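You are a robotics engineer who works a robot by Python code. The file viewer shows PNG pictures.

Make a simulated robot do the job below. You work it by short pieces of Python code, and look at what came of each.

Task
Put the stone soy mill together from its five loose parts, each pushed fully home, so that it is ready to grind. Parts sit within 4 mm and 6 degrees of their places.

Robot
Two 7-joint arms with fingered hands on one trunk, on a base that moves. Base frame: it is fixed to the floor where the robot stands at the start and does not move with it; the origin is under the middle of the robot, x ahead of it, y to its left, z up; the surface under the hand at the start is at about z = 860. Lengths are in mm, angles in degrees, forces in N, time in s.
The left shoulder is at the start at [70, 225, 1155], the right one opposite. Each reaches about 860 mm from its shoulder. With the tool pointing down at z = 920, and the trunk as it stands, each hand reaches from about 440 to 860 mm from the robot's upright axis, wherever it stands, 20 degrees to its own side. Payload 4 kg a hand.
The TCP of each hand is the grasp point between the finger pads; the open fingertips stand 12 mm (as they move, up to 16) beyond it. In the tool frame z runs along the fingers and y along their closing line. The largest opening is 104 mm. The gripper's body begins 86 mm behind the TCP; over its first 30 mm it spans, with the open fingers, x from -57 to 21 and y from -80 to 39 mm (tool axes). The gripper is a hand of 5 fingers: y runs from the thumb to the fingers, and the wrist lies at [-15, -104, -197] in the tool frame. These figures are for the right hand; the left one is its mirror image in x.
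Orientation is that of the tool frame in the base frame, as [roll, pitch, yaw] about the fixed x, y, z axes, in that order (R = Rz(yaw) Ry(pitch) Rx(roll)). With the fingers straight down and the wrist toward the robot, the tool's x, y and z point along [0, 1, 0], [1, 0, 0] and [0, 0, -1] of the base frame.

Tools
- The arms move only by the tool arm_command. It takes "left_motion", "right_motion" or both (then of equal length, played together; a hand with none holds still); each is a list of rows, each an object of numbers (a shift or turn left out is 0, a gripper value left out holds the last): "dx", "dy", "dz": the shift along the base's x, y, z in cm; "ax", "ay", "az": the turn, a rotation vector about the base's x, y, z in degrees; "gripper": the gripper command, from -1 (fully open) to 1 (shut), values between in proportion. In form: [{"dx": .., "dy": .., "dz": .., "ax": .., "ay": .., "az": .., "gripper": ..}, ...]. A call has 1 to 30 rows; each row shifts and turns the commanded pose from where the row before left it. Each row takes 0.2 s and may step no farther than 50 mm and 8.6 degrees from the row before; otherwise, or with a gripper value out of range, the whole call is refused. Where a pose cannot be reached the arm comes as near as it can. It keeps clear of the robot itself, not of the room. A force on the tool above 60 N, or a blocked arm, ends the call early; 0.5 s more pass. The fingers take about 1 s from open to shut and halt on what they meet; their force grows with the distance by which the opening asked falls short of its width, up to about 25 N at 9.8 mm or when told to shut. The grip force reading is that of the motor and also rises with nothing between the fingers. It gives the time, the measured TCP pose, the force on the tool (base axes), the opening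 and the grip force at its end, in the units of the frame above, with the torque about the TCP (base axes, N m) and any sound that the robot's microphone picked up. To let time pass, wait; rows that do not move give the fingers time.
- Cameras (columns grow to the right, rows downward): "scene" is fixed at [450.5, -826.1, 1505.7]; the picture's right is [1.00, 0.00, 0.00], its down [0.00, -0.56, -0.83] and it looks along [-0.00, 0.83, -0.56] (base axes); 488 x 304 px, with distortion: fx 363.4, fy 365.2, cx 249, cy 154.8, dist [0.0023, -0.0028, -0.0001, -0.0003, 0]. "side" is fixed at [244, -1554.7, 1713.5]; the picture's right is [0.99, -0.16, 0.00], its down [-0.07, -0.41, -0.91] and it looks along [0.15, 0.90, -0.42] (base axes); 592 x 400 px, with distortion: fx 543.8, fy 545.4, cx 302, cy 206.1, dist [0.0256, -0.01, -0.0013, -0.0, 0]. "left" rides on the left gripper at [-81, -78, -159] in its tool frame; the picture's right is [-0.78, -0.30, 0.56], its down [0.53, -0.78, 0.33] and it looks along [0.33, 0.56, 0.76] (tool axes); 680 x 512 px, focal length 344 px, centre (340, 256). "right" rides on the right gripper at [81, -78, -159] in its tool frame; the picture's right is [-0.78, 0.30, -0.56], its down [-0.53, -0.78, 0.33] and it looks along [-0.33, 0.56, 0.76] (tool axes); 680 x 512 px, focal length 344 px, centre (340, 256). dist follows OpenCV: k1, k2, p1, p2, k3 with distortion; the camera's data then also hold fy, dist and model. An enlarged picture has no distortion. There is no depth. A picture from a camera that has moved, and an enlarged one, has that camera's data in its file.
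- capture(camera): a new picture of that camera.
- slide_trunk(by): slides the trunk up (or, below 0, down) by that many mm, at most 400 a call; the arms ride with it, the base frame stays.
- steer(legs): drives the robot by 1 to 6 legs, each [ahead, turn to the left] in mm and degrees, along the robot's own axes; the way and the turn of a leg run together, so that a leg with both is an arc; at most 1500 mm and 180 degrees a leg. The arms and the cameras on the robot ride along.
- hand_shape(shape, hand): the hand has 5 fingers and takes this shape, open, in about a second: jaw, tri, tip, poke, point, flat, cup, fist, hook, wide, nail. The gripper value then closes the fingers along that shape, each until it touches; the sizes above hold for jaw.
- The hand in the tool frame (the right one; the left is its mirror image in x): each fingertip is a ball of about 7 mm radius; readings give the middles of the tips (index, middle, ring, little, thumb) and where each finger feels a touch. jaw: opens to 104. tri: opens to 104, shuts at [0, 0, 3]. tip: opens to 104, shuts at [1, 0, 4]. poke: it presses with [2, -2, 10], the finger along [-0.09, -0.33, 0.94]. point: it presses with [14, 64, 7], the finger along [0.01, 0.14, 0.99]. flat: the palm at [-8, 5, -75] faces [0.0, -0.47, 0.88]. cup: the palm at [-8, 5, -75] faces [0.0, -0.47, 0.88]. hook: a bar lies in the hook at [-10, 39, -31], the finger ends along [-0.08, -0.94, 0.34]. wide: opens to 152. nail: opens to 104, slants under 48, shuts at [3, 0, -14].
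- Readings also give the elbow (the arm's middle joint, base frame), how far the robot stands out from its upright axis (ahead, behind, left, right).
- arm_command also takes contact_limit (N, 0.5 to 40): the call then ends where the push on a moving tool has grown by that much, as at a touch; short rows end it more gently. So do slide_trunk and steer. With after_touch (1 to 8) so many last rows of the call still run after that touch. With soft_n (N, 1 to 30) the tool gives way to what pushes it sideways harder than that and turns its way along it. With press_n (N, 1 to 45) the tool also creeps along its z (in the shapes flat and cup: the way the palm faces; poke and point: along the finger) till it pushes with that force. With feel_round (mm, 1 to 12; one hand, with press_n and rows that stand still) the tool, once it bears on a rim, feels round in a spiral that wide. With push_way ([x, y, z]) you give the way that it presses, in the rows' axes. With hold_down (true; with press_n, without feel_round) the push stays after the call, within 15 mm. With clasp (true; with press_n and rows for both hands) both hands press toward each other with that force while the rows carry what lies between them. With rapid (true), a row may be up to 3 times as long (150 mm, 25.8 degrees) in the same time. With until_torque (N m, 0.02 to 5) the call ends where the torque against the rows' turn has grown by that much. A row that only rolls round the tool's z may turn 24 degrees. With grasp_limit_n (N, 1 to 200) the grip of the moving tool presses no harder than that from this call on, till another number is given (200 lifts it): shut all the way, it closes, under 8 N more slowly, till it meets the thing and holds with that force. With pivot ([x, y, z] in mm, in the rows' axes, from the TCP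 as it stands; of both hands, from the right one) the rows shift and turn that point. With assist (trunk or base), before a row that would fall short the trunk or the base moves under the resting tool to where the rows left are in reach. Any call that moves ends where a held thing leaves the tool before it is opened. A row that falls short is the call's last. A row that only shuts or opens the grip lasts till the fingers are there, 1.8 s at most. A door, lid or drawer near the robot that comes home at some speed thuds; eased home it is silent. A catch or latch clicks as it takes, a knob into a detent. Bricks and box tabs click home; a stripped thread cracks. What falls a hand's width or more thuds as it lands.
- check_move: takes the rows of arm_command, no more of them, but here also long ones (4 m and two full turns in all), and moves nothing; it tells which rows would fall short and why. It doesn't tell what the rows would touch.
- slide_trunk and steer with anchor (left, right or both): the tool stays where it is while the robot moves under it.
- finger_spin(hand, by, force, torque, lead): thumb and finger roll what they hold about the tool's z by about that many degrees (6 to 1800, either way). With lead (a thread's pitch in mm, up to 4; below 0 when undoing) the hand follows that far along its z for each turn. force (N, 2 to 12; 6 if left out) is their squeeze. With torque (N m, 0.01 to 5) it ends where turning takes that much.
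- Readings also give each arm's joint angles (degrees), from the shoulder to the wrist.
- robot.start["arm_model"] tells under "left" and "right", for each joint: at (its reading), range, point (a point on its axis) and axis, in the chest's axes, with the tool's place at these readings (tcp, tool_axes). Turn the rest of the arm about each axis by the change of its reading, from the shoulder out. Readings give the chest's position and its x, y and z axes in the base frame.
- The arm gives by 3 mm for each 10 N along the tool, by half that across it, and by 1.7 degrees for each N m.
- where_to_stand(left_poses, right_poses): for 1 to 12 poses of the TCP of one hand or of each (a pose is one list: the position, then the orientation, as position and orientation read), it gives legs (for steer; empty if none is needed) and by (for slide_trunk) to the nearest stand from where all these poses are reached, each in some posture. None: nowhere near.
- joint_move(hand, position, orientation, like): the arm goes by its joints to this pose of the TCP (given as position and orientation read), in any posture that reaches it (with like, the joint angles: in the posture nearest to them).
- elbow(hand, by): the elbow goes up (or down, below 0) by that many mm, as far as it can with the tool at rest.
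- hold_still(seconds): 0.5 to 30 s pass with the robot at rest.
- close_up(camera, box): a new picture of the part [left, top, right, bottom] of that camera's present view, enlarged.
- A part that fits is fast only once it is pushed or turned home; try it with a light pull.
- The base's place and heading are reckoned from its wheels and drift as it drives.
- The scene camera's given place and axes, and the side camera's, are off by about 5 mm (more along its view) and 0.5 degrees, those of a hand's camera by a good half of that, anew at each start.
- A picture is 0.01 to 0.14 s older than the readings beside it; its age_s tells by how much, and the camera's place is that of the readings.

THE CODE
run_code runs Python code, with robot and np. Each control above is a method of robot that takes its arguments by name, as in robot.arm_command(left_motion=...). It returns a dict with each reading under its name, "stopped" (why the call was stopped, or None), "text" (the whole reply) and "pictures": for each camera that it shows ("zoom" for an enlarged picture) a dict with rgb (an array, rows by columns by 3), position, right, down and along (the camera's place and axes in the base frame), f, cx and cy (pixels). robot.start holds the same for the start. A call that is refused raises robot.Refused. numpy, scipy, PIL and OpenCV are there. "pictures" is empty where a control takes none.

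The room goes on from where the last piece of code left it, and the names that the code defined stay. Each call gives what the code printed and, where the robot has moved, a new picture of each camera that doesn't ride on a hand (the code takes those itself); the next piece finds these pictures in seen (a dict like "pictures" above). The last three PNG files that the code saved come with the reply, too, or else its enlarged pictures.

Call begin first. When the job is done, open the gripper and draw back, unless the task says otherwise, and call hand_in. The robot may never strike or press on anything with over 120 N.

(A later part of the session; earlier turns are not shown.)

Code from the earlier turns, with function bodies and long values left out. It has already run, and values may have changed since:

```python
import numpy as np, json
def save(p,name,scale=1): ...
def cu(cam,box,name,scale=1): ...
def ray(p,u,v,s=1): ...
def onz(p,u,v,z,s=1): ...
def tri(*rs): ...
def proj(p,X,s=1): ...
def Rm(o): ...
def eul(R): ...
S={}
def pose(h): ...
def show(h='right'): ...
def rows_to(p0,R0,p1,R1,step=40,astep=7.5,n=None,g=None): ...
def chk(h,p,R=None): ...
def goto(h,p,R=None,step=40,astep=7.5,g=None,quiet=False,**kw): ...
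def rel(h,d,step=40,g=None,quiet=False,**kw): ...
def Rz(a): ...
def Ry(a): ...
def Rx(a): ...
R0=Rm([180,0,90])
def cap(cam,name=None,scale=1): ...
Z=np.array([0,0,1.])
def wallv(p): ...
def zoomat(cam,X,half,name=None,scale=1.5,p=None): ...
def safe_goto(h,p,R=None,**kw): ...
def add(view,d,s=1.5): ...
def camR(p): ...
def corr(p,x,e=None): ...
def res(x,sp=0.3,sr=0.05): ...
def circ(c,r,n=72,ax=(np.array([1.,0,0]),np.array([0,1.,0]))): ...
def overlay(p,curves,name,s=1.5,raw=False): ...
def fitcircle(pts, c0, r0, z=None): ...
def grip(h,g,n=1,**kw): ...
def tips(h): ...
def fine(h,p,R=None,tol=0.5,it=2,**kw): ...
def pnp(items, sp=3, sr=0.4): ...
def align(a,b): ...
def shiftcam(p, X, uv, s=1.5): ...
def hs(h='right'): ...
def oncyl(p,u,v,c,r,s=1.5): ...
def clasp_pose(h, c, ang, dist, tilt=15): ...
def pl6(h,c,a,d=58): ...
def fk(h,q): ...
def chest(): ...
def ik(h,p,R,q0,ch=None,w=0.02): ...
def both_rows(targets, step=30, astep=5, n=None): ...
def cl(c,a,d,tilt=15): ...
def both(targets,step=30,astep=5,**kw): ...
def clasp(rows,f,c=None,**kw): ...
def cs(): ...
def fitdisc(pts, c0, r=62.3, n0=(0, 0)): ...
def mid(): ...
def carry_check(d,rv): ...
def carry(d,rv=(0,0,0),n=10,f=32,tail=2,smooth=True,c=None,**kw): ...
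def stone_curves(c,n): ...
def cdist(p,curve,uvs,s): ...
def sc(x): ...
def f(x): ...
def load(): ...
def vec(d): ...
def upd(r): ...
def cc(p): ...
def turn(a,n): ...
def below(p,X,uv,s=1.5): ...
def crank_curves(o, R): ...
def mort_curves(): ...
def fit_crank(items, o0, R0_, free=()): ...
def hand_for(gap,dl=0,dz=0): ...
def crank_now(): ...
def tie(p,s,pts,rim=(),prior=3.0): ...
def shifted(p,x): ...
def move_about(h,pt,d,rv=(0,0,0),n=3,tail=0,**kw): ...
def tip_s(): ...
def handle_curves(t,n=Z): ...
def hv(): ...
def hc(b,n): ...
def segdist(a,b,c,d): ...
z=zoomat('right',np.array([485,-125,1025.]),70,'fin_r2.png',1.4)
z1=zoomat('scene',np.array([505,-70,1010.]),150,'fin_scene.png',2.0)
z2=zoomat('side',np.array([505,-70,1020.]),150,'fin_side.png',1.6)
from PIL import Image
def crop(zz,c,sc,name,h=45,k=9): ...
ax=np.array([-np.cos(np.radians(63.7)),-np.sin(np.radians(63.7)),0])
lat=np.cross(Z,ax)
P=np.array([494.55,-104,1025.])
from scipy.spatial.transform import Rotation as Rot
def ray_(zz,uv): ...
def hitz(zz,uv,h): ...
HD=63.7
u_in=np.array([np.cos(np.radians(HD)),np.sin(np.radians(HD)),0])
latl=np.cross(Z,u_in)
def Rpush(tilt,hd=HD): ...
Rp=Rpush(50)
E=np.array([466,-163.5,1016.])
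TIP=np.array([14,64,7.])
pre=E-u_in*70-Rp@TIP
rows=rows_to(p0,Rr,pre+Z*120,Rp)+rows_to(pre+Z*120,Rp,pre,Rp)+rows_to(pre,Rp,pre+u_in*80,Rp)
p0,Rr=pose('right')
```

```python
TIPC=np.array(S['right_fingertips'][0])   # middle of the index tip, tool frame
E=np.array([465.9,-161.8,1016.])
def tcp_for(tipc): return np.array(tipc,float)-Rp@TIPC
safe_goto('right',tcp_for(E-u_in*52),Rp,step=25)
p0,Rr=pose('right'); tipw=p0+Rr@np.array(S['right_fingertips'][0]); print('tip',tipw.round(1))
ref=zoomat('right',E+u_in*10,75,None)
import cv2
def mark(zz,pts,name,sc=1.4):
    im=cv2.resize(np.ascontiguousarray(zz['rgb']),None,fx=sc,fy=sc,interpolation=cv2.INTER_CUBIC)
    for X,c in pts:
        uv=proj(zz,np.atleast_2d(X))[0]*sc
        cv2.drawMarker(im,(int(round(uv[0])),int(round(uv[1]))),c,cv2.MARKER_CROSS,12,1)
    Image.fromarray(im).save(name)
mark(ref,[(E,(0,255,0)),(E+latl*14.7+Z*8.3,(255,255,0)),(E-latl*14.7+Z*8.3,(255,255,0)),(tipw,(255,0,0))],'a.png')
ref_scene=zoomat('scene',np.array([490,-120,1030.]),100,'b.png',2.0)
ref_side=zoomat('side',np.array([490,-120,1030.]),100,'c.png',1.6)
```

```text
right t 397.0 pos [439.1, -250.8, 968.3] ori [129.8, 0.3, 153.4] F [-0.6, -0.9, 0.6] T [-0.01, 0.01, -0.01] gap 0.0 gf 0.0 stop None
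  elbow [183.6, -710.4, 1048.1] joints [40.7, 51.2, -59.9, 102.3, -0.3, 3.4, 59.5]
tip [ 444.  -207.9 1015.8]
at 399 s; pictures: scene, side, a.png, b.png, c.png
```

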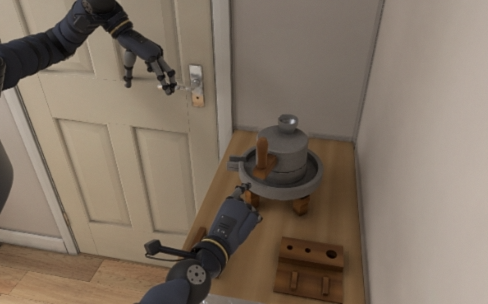

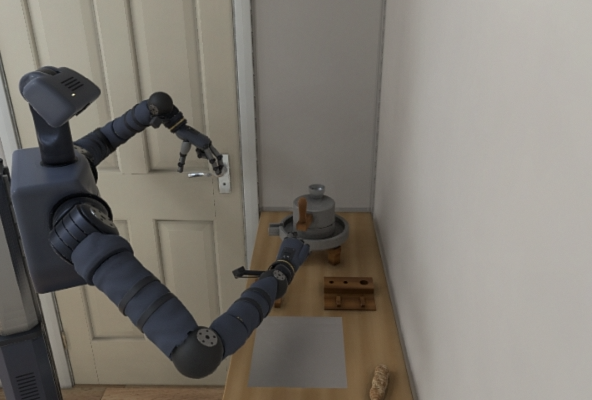

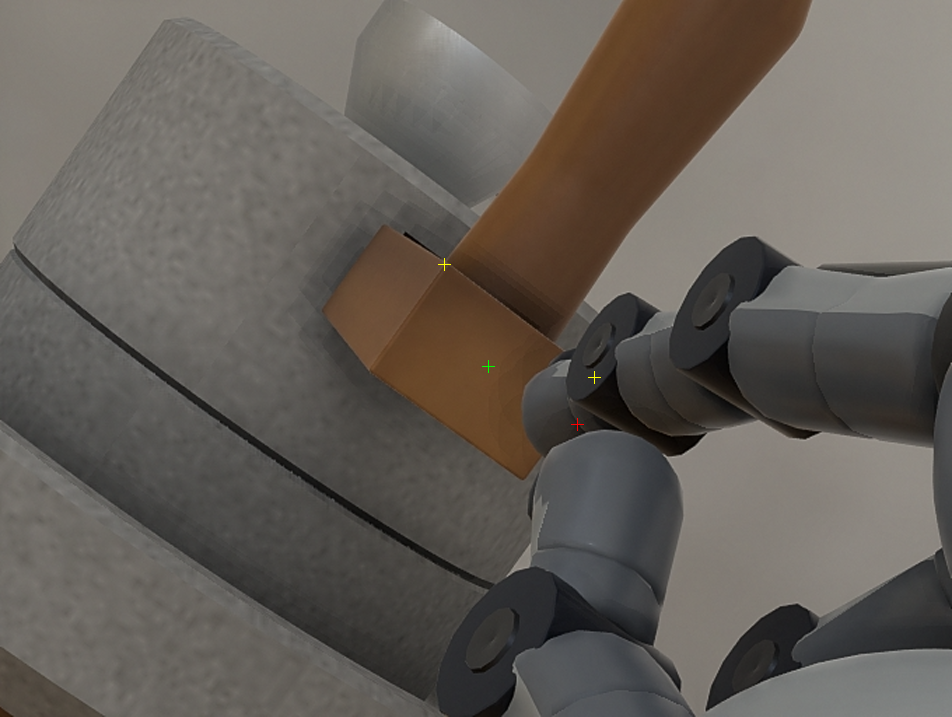

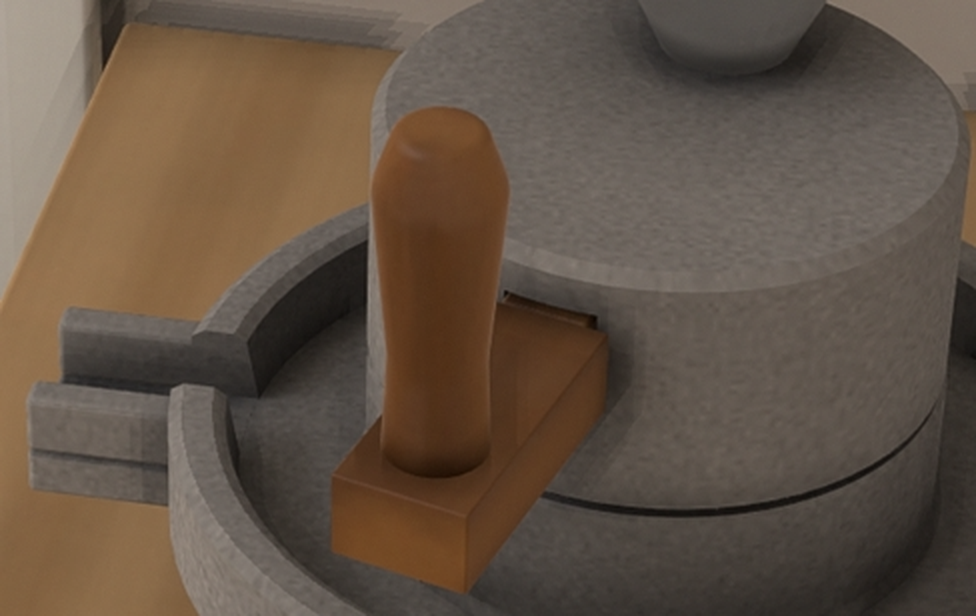

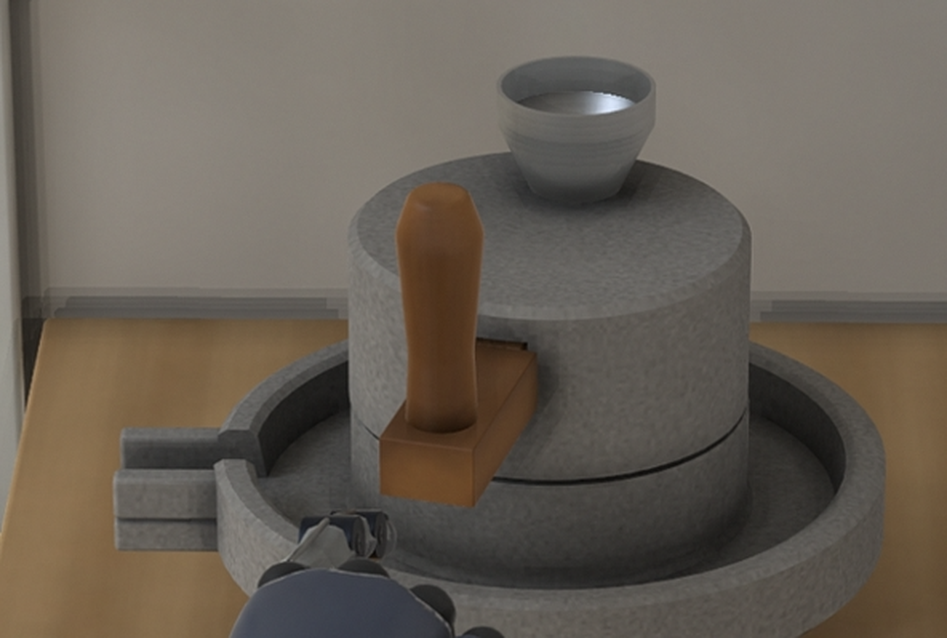

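```python
def tipnow():
    p0,Rr=pose('right'); return p0+Rr@np.array(S['right_fingertips'][0])
def rep(tag):
    t=tipnow(); F=np.array(S.get('right_mean force',S['right_contact_force']))
    print(tag,'tip along',round(float((t-E)@u_in),2),'lat',round(float((t-E)@latl),2),'z',round(t[2],1),'F along',round(float(F@u_in),1),'lat',round(float(F@latl),1),'z',round(F[2],1),'tip tool',S['right_fingertips'][0],'stop',S['stopped'])
    ex=[l for l in S['text'].split('\n') if 'sound' in l or 'heard' in l or 'click' in l]
    if ex: print('   ',ex)
t=tipnow()
rel('right',(E-u_in*18)-t,step=15,quiet=True,contact_limit=4); rep('near')
rel('right',u_in*16,step=2,quiet=True,contact_limit=3); rep('touch')
upd(robot.hold_still(seconds=0.5)); rep('hold')
zt=zoomat('right',E+u_in*10,75,'a.png',1.4)
zs=zoomat('scene',np.array([490,-120,1030.]),100,'b.png',2.0)
```

```text
near tip along -16.61 lat 1.1 z 1016.9 F along -0.0 lat -0.1 z 0.8 tip tool [14.6, 62.5, 0.7] stop None
touch tip along -9.26 lat 1.14 z 1016.7 F along -0.6 lat 0.6 z 0.6 tip tool [14.0, 61.9, 0.0] stop stopped in row 6 (right hand): the force on the tool changed by as much as was asked; the commanded pose now lies on the row's line, as far along as the tool got
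hold tip along -9.24 lat 1.12 z 1016.8 F along -0.7 lat -0.3 z -0.1 tip tool [14.0, 61.9, 0.0] stop None
at 406 s; pictures: scene, side, a.png, b.png
```

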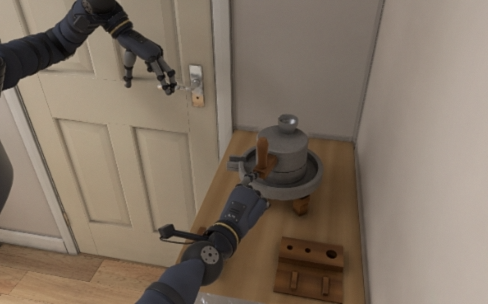

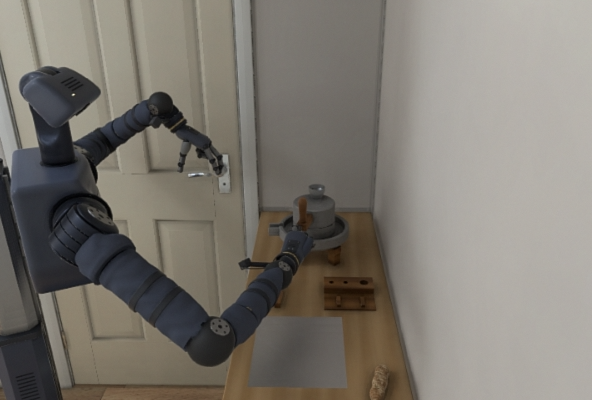

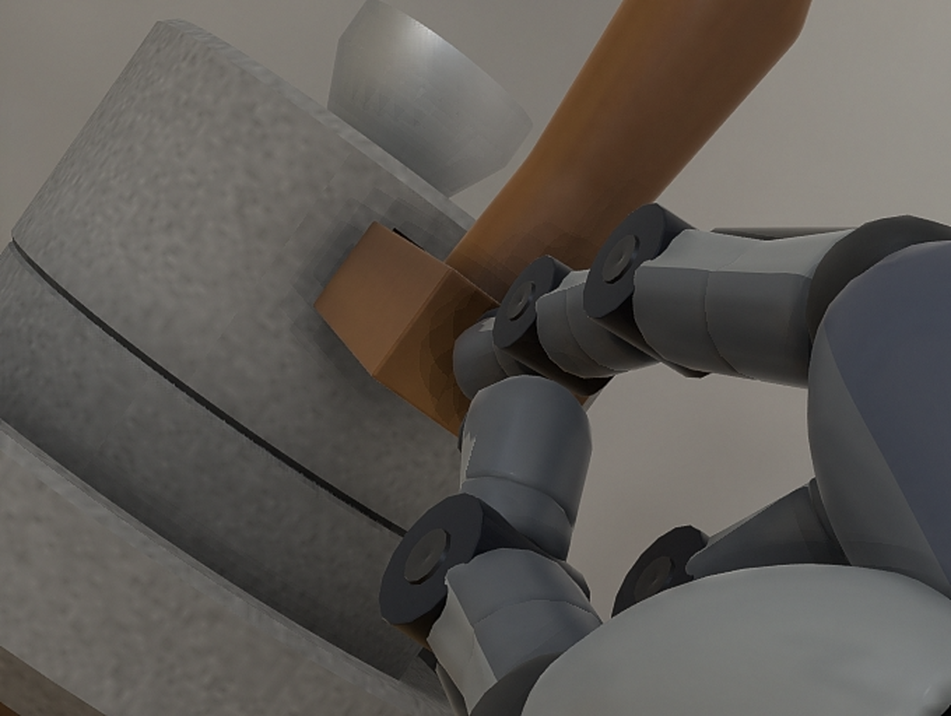

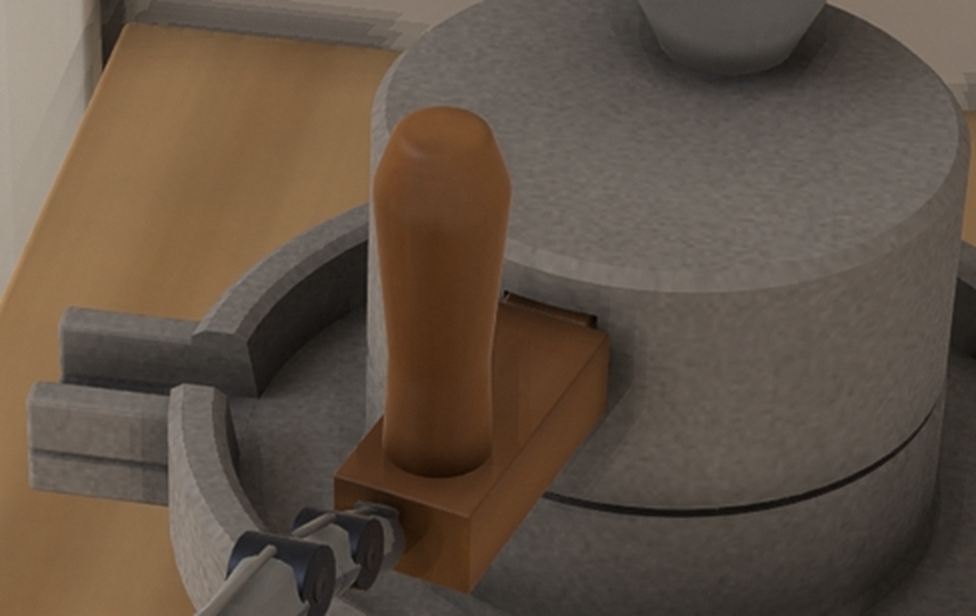

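```python
def step(d,n=3):
    row={'dx':float(d[0]/10),'dy':float(d[1]/10),'dz':float(d[2]/10)}
    return upd(robot.arm_command(right_motion=[row]+[{}]*n))
for i in range(12):
    step(u_in*1.0); rep(str(i))
    F=np.array(S.get('right_mean force',S['right_contact_force'])); t=tipnow()
    if -F@u_in>17 or abs((t-E)@latl)>4 or abs(t[2]-1016)>4.5 or S['stopped']: break
zt=zoomat('right',E+u_in*10,75,'a.png',1.4)
zs=zoomat('scene',np.array([490,-120,1030.]),100,'b.png',2.0)
zd=zoomat('side',np.array([490,-120,1030.]),100,'c.png',1.6)
```

```text
0 tip along -8.54 lat 0.33 z 1017.1 F along -1.3 lat -0.2 z -0.2 tip tool [13.1, 62.3, 0.2] stop None
1 tip along -10.4 lat 0.96 z 1015.9 F along -2.4 lat -0.5 z 0.6 tip tool [14.5, 61.9, -0.7] stop None
2 tip along -9.17 lat -1.16 z 1015.6 F along -4.2 lat -0.4 z 0.1 tip tool [12.7, 62.2, 0.3] stop None
3 tip along -8.45 lat 0.12 z 1017.8 F along -5.9 lat -0.6 z 0.2 tip tool [14.1, 62.8, 0.1] stop None
4 tip along -9.28 lat 0.06 z 1018.6 F along -6.6 lat -0.9 z -0.3 tip tool [14.1, 62.8, 0.1] stop None
5 tip along -8.18 lat -0.22 z 1018.8 F along -8.0 lat -0.4 z 0.4 tip tool [13.4, 61.3, 0.1] stop None
6 tip along -10.35 lat 0.37 z 1019.1 F along -10.6 lat -1.2 z 0.3 tip tool [13.8, 62.0, -0.5] stop None
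7 tip along -9.52 lat -1.44 z 1019.3 F along -13.7 lat -0.6 z -0.0 tip tool [13.8, 62.0, -0.5] stop None
8 tip along -8.33 lat -0.3 z 1018.8 F along -14.6 lat -0.6 z -1.0 tip tool [14.5, 62.8, 1.0] stop None
9 tip along -9.07 lat -0.58 z 1020.0 F along -16.3 lat -0.4 z -0.8 tip tool [14.3, 62.6, -0.7] stop None
10 tip along -9.0 lat -1.06 z 1020.6 F along -17.4 lat 0.2 z -0.3 tip tool [14.3, 62.6, -0.7] stop None
at 422 s; pictures: scene, side, a.png, b.png, c.png
```

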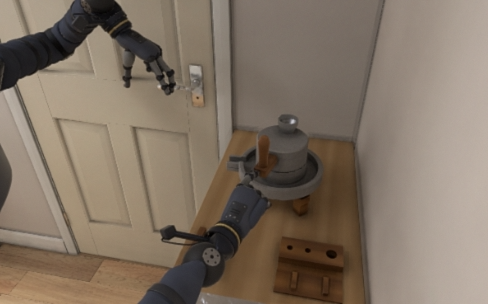

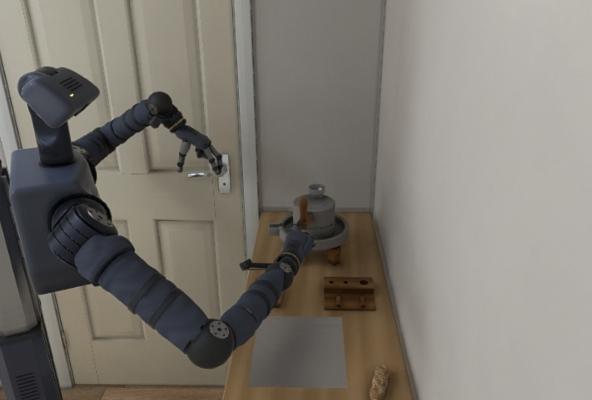

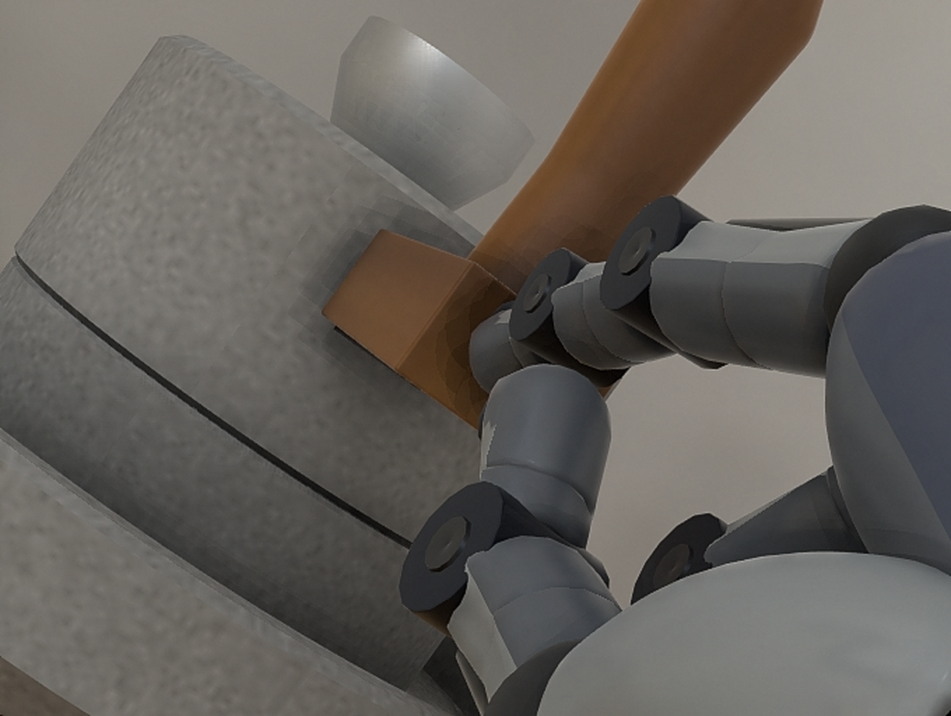

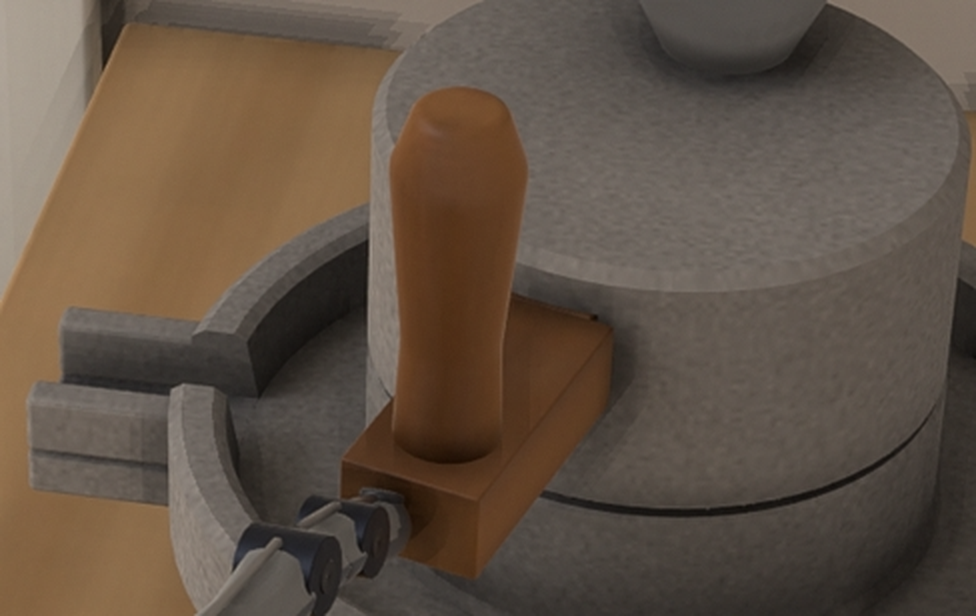

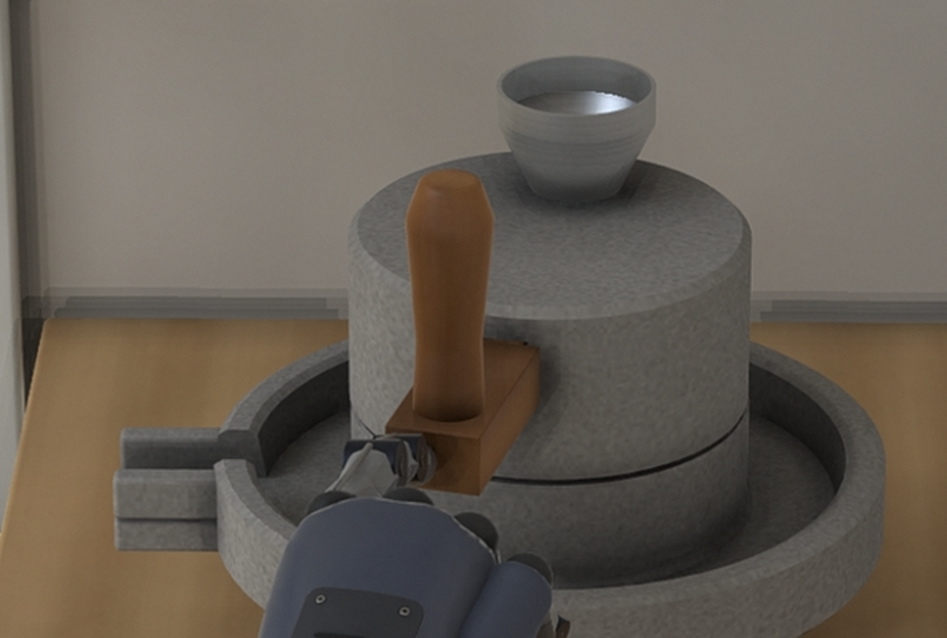

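```python
for i in range(5):
    step(-u_in*1.2-Z*0.3,n=2); rep('ease %d'%i)
for i in range(4):
    step(-u_in*1.5,n=2); rep('off %d'%i)
rel('right',-u_in*10,step=5,quiet=True); rep('clear')
goto('right',tcp_for(np.array([465.9,-161.8,1016.])-u_in*52),Rp,step=15)
zt=zoomat('right',E+u_in*10,75,'a.png',1.4)
zs=zoomat('scene',np.array([490,-120,1030.]),100,'b.png',2.0)
zd=zoomat('side',np.array([490,-120,1030.]),100,'c.png',1.6)
def shift(a,b,box):
    l,t,r_,bt=box
    A=cv2.cvtColor(a['rgb'],cv2.COLOR_RGB2GRAY).astype(np.float32); B=cv2.cvtColor(b['rgb'],cv2.COLOR_RGB2GRAY).astype(np.float32)
    T=A[t:bt,l:r_]; W=B[t-8:bt+8,l-8:r_+8]
    T=cv2.resize(T,None,fx=5,fy=5,interpolation=cv2.INTER_CUBIC); W=cv2.resize(W,None,fx=5,fy=5,interpolation=cv2.INTER_CUBIC)
    m=cv2.matchTemplate(W,T,cv2.TM_CCOEFF_NORMED); _,mx,_,loc=cv2.minMaxLoc(m)
    return (round(loc[0]/5-8,1),round(loc[1]/5-8,1)),round(mx,3)
print('crank end',shift(ref_scene,zs,(160,228,250,300)),'handle top',shift(ref_scene,zs,(190,45,260,110)),'funnel',shift(ref_scene,zs,(315,10,420,45)),'spout',shift(ref_scene,zs,(10,150,100,250)))
print('px per mm out/lat/up',[(proj(zs,np.atleast_2d(E+d))[0]-proj(zs,np.atleast_2d(E))[0]).round(2) for d in (-u_in,latl,Z)])
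```

```text
ease 0 tip along -7.73 lat -0.38 z 1019.8 F along -16.7 lat -0.5 z -0.7 tip tool [14.4, 62.8, -0.1] stop None
ease 1 tip along -8.63 lat -1.48 z 1018.6 F along -16.3 lat -0.2 z -1.8 tip tool [14.3, 63.5, -0.1] stop None
ease 2 tip along -9.21 lat 0.63 z 1020.4 F along -11.6 lat -0.6 z -0.2 tip tool [14.3, 63.2, -0.9] stop None
ease 3 tip along -7.54 lat 0.37 z 1018.2 F along -10.4 lat -0.9 z -0.1 tip tool [14.3, 63.6, 0.1] stop None
ease 4 tip along -7.92 lat 0.53 z 1017.6 F along -8.2 lat -1.0 z -0.1 tip tool [13.9, 64.0, 0.3] stop None
off 0 tip along -8.08 lat 1.12 z 1016.6 F along -5.8 lat -0.6 z -0.0 tip tool [14.0, 63.2, 0.8] stop None
off 1 tip along -8.52 lat 0.42 z 1016.2 F along -2.7 lat 0.1 z 0.2 tip tool [14.0, 63.2, 0.8] stop None
off 2 tip along -9.94 lat 3.21 z 1015.3 F along -0.3 lat -0.2 z -0.0 tip tool [14.2, 62.3, 0.5] stop None
off 3 tip along -11.58 lat 2.29 z 1015.4 F along -0.5 lat -0.1 z 0.0 tip tool [14.2, 62.3, 0.5] stop None
clear tip along -20.97 lat 1.21 z 1015.4 F along -0.8 lat -0.9 z -0.2 tip tool [14.2, 62.3, 0.5] stop None
right t 435.4 pos [437.2, -251.6, 966.8] ori [130.0, -0.1, 153.7] F [0.5, 0.1, 0.4] T [0.0, -0.02, -0.02] gap 96.1 gf 0.0 stop None
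crank end ((0.0, -0.4), 0.989) handle top ((0.8, -0.2), 0.995) funnel ((0.4, -0.2), 0.997) spout ((0.0, 0.0), 0.998)
px per mm out/lat/up [array([-1.09,  1.35]), array([-2.28, -0.67]), array([ 0.03, -2.04])]
at 437 s; pictures: scene, side, a.png, b.png, c.png
```

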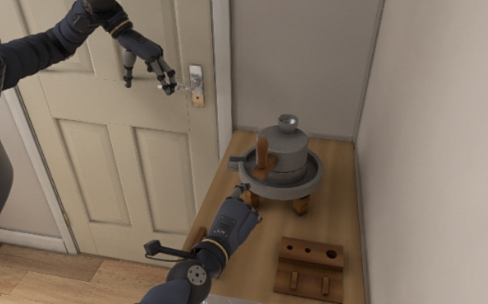

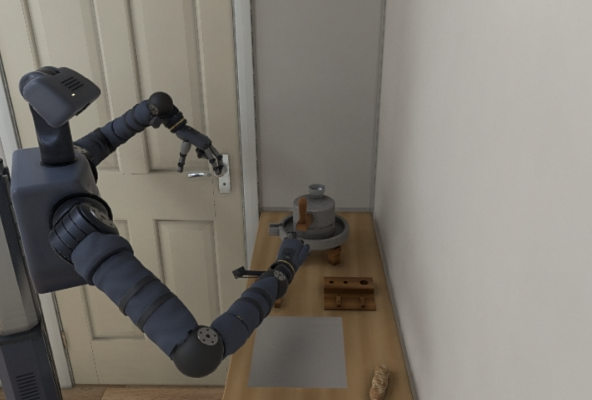

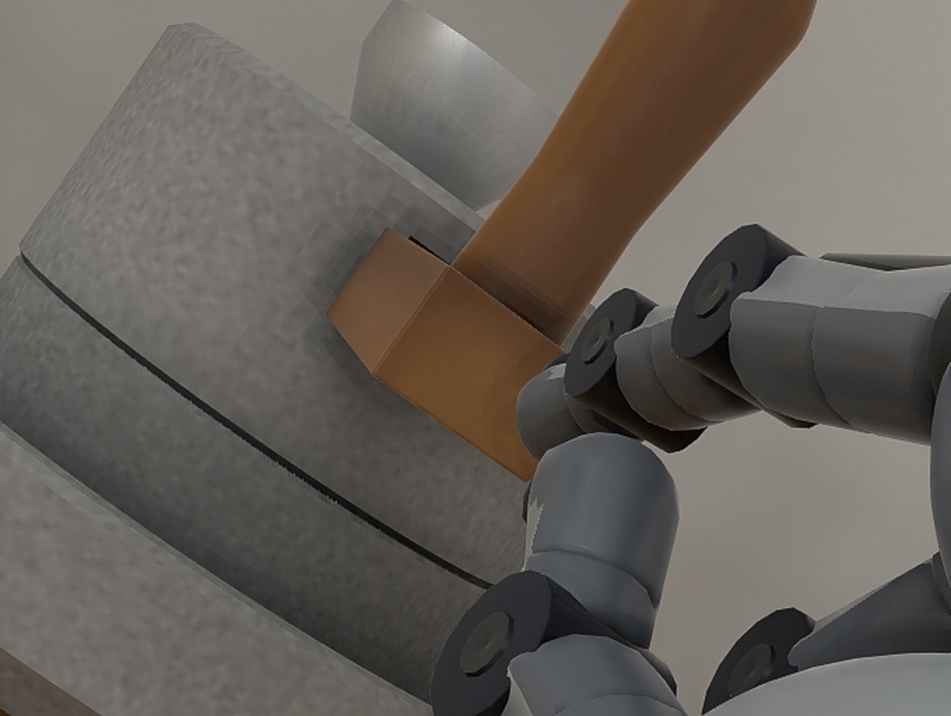

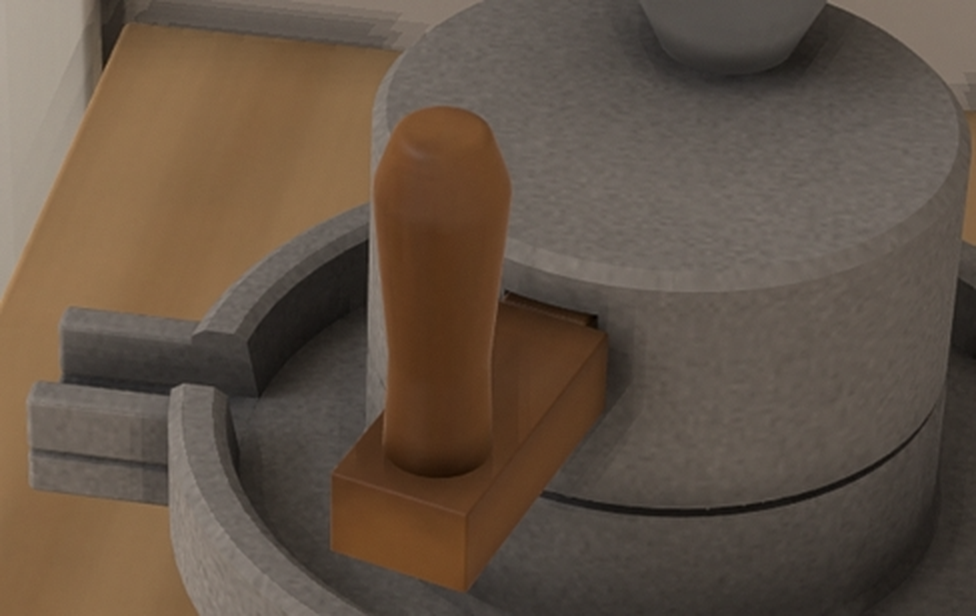

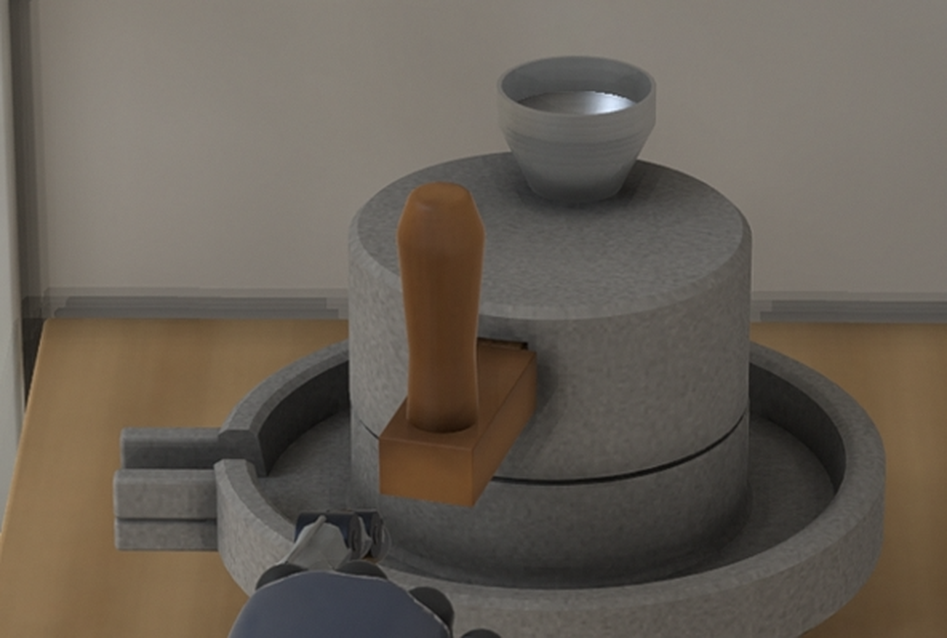

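```python
p0,Rr=pose('right')
safe_goto('right',p0-u_in*40+Z*30,Rp)
p0,Rr=pose('right')
safe_goto('right',p0-u_in*20+Z*130,Rp)
safe_goto('right',[325,-390,1180],Rz(10)@R0)
upd(robot.hand_shape(shape='jaw',hand='right')); grip('right',-1,n=3)
upd(robot.hold_still(seconds=2)); show('right'); show('left')
zs=zoomat('scene',np.array([505,-70,1010.]),150,'b.png',2.0)
zd=zoomat('side',np.array([500,-150,960.]),300,'c.png',1.6)
```

```text
right t 440.2 pos [418.8, -287.0, 998.0] ori [130.1, -0.1, 153.8] F [-0.3, -1.0, -0.1] T [0.0, 0.03, -0.02] gap 96.1 gf 0.2 stop None
  elbow [172.8, -752.4, 1078.8] joints [40.5, 60.1, -58.8, 110.4, 3.1, 3.3, 61.0]
right t 442.1 pos [409.0, -303.2, 1129.3] ori [129.8, 0.4, 153.8] F [0.4, 0.9, 0.0] T [0.01, 0.0, 0.02] gap 96.1 gf 0.0 stop None
  elbow [177.6, -774.6, 1189.7] joints [80.8, 71.4, -85.8, 120.1, 14.5, -1.1, 70.4]
right t 444.8 pos [326.9, -392.4, 1179.1] ori [-179.9, 0.0, 99.7] F [-0.3, 0.8, -0.3] T [0.0, -0.02, -0.01] gap 96.1 gf 0.0 stop None
  elbow [179.5, -728.4, 1355.6] joints [137.8, 55.7, -108.4, 127.9, 88.1, -82.6, 76.5]
right t 449.1 pos [327.1, -392.1, 1179.2] ori [-179.8, 0.1, 99.8] F [0.1, -0.2, -0.3] T [-0.03, 0.01, 0.0] gap 97.9 gf 0.1 stop None
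left t 449.1 pos [186.6, 37.1, 1130.5] ori [179.9, 0.0, 75.0] F [0.0, 0.3, 0.2] T [-0.02, 0.01, -0.01] gap 95.8 gf 0.2 stop None
at 450 s; pictures: scene, side, b.png, c.png
```

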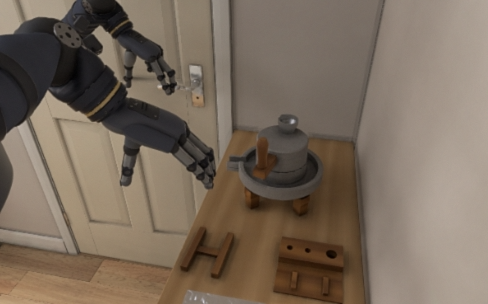

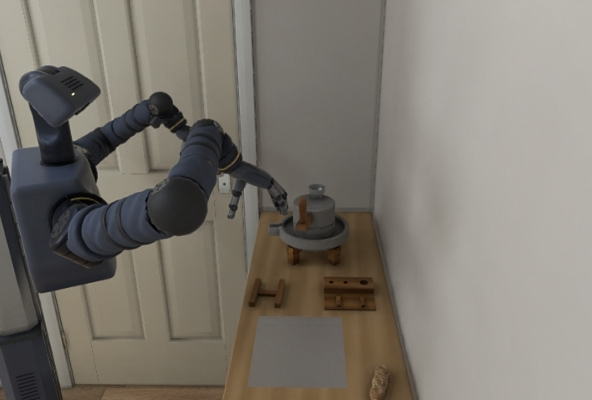

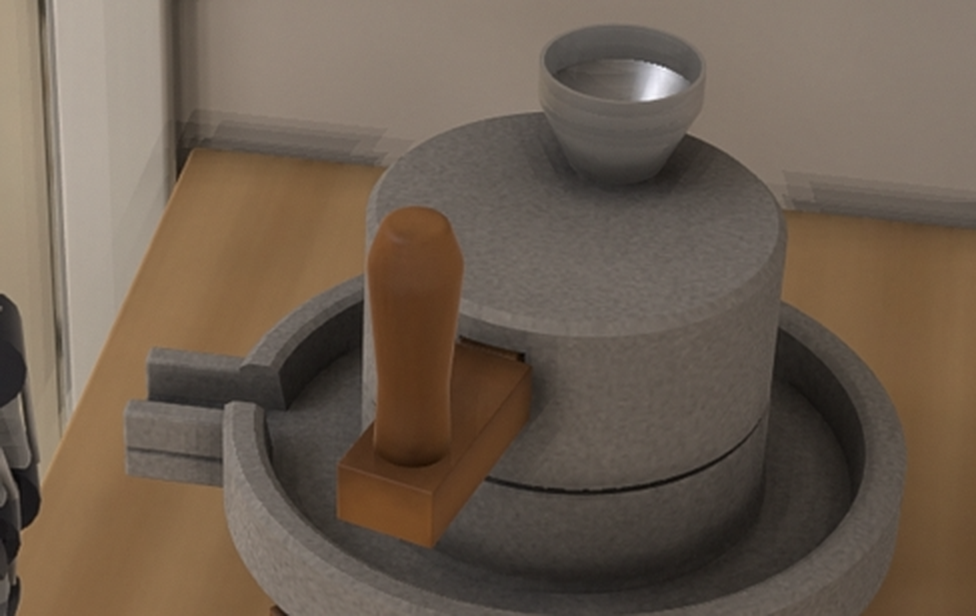

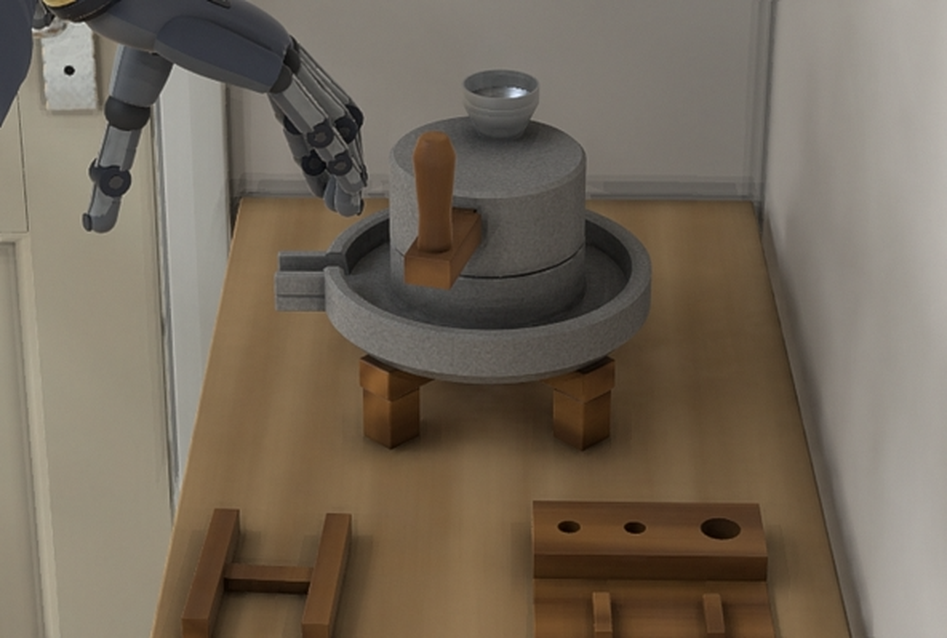

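Request:
hand_in()

```text
Handed in.
```

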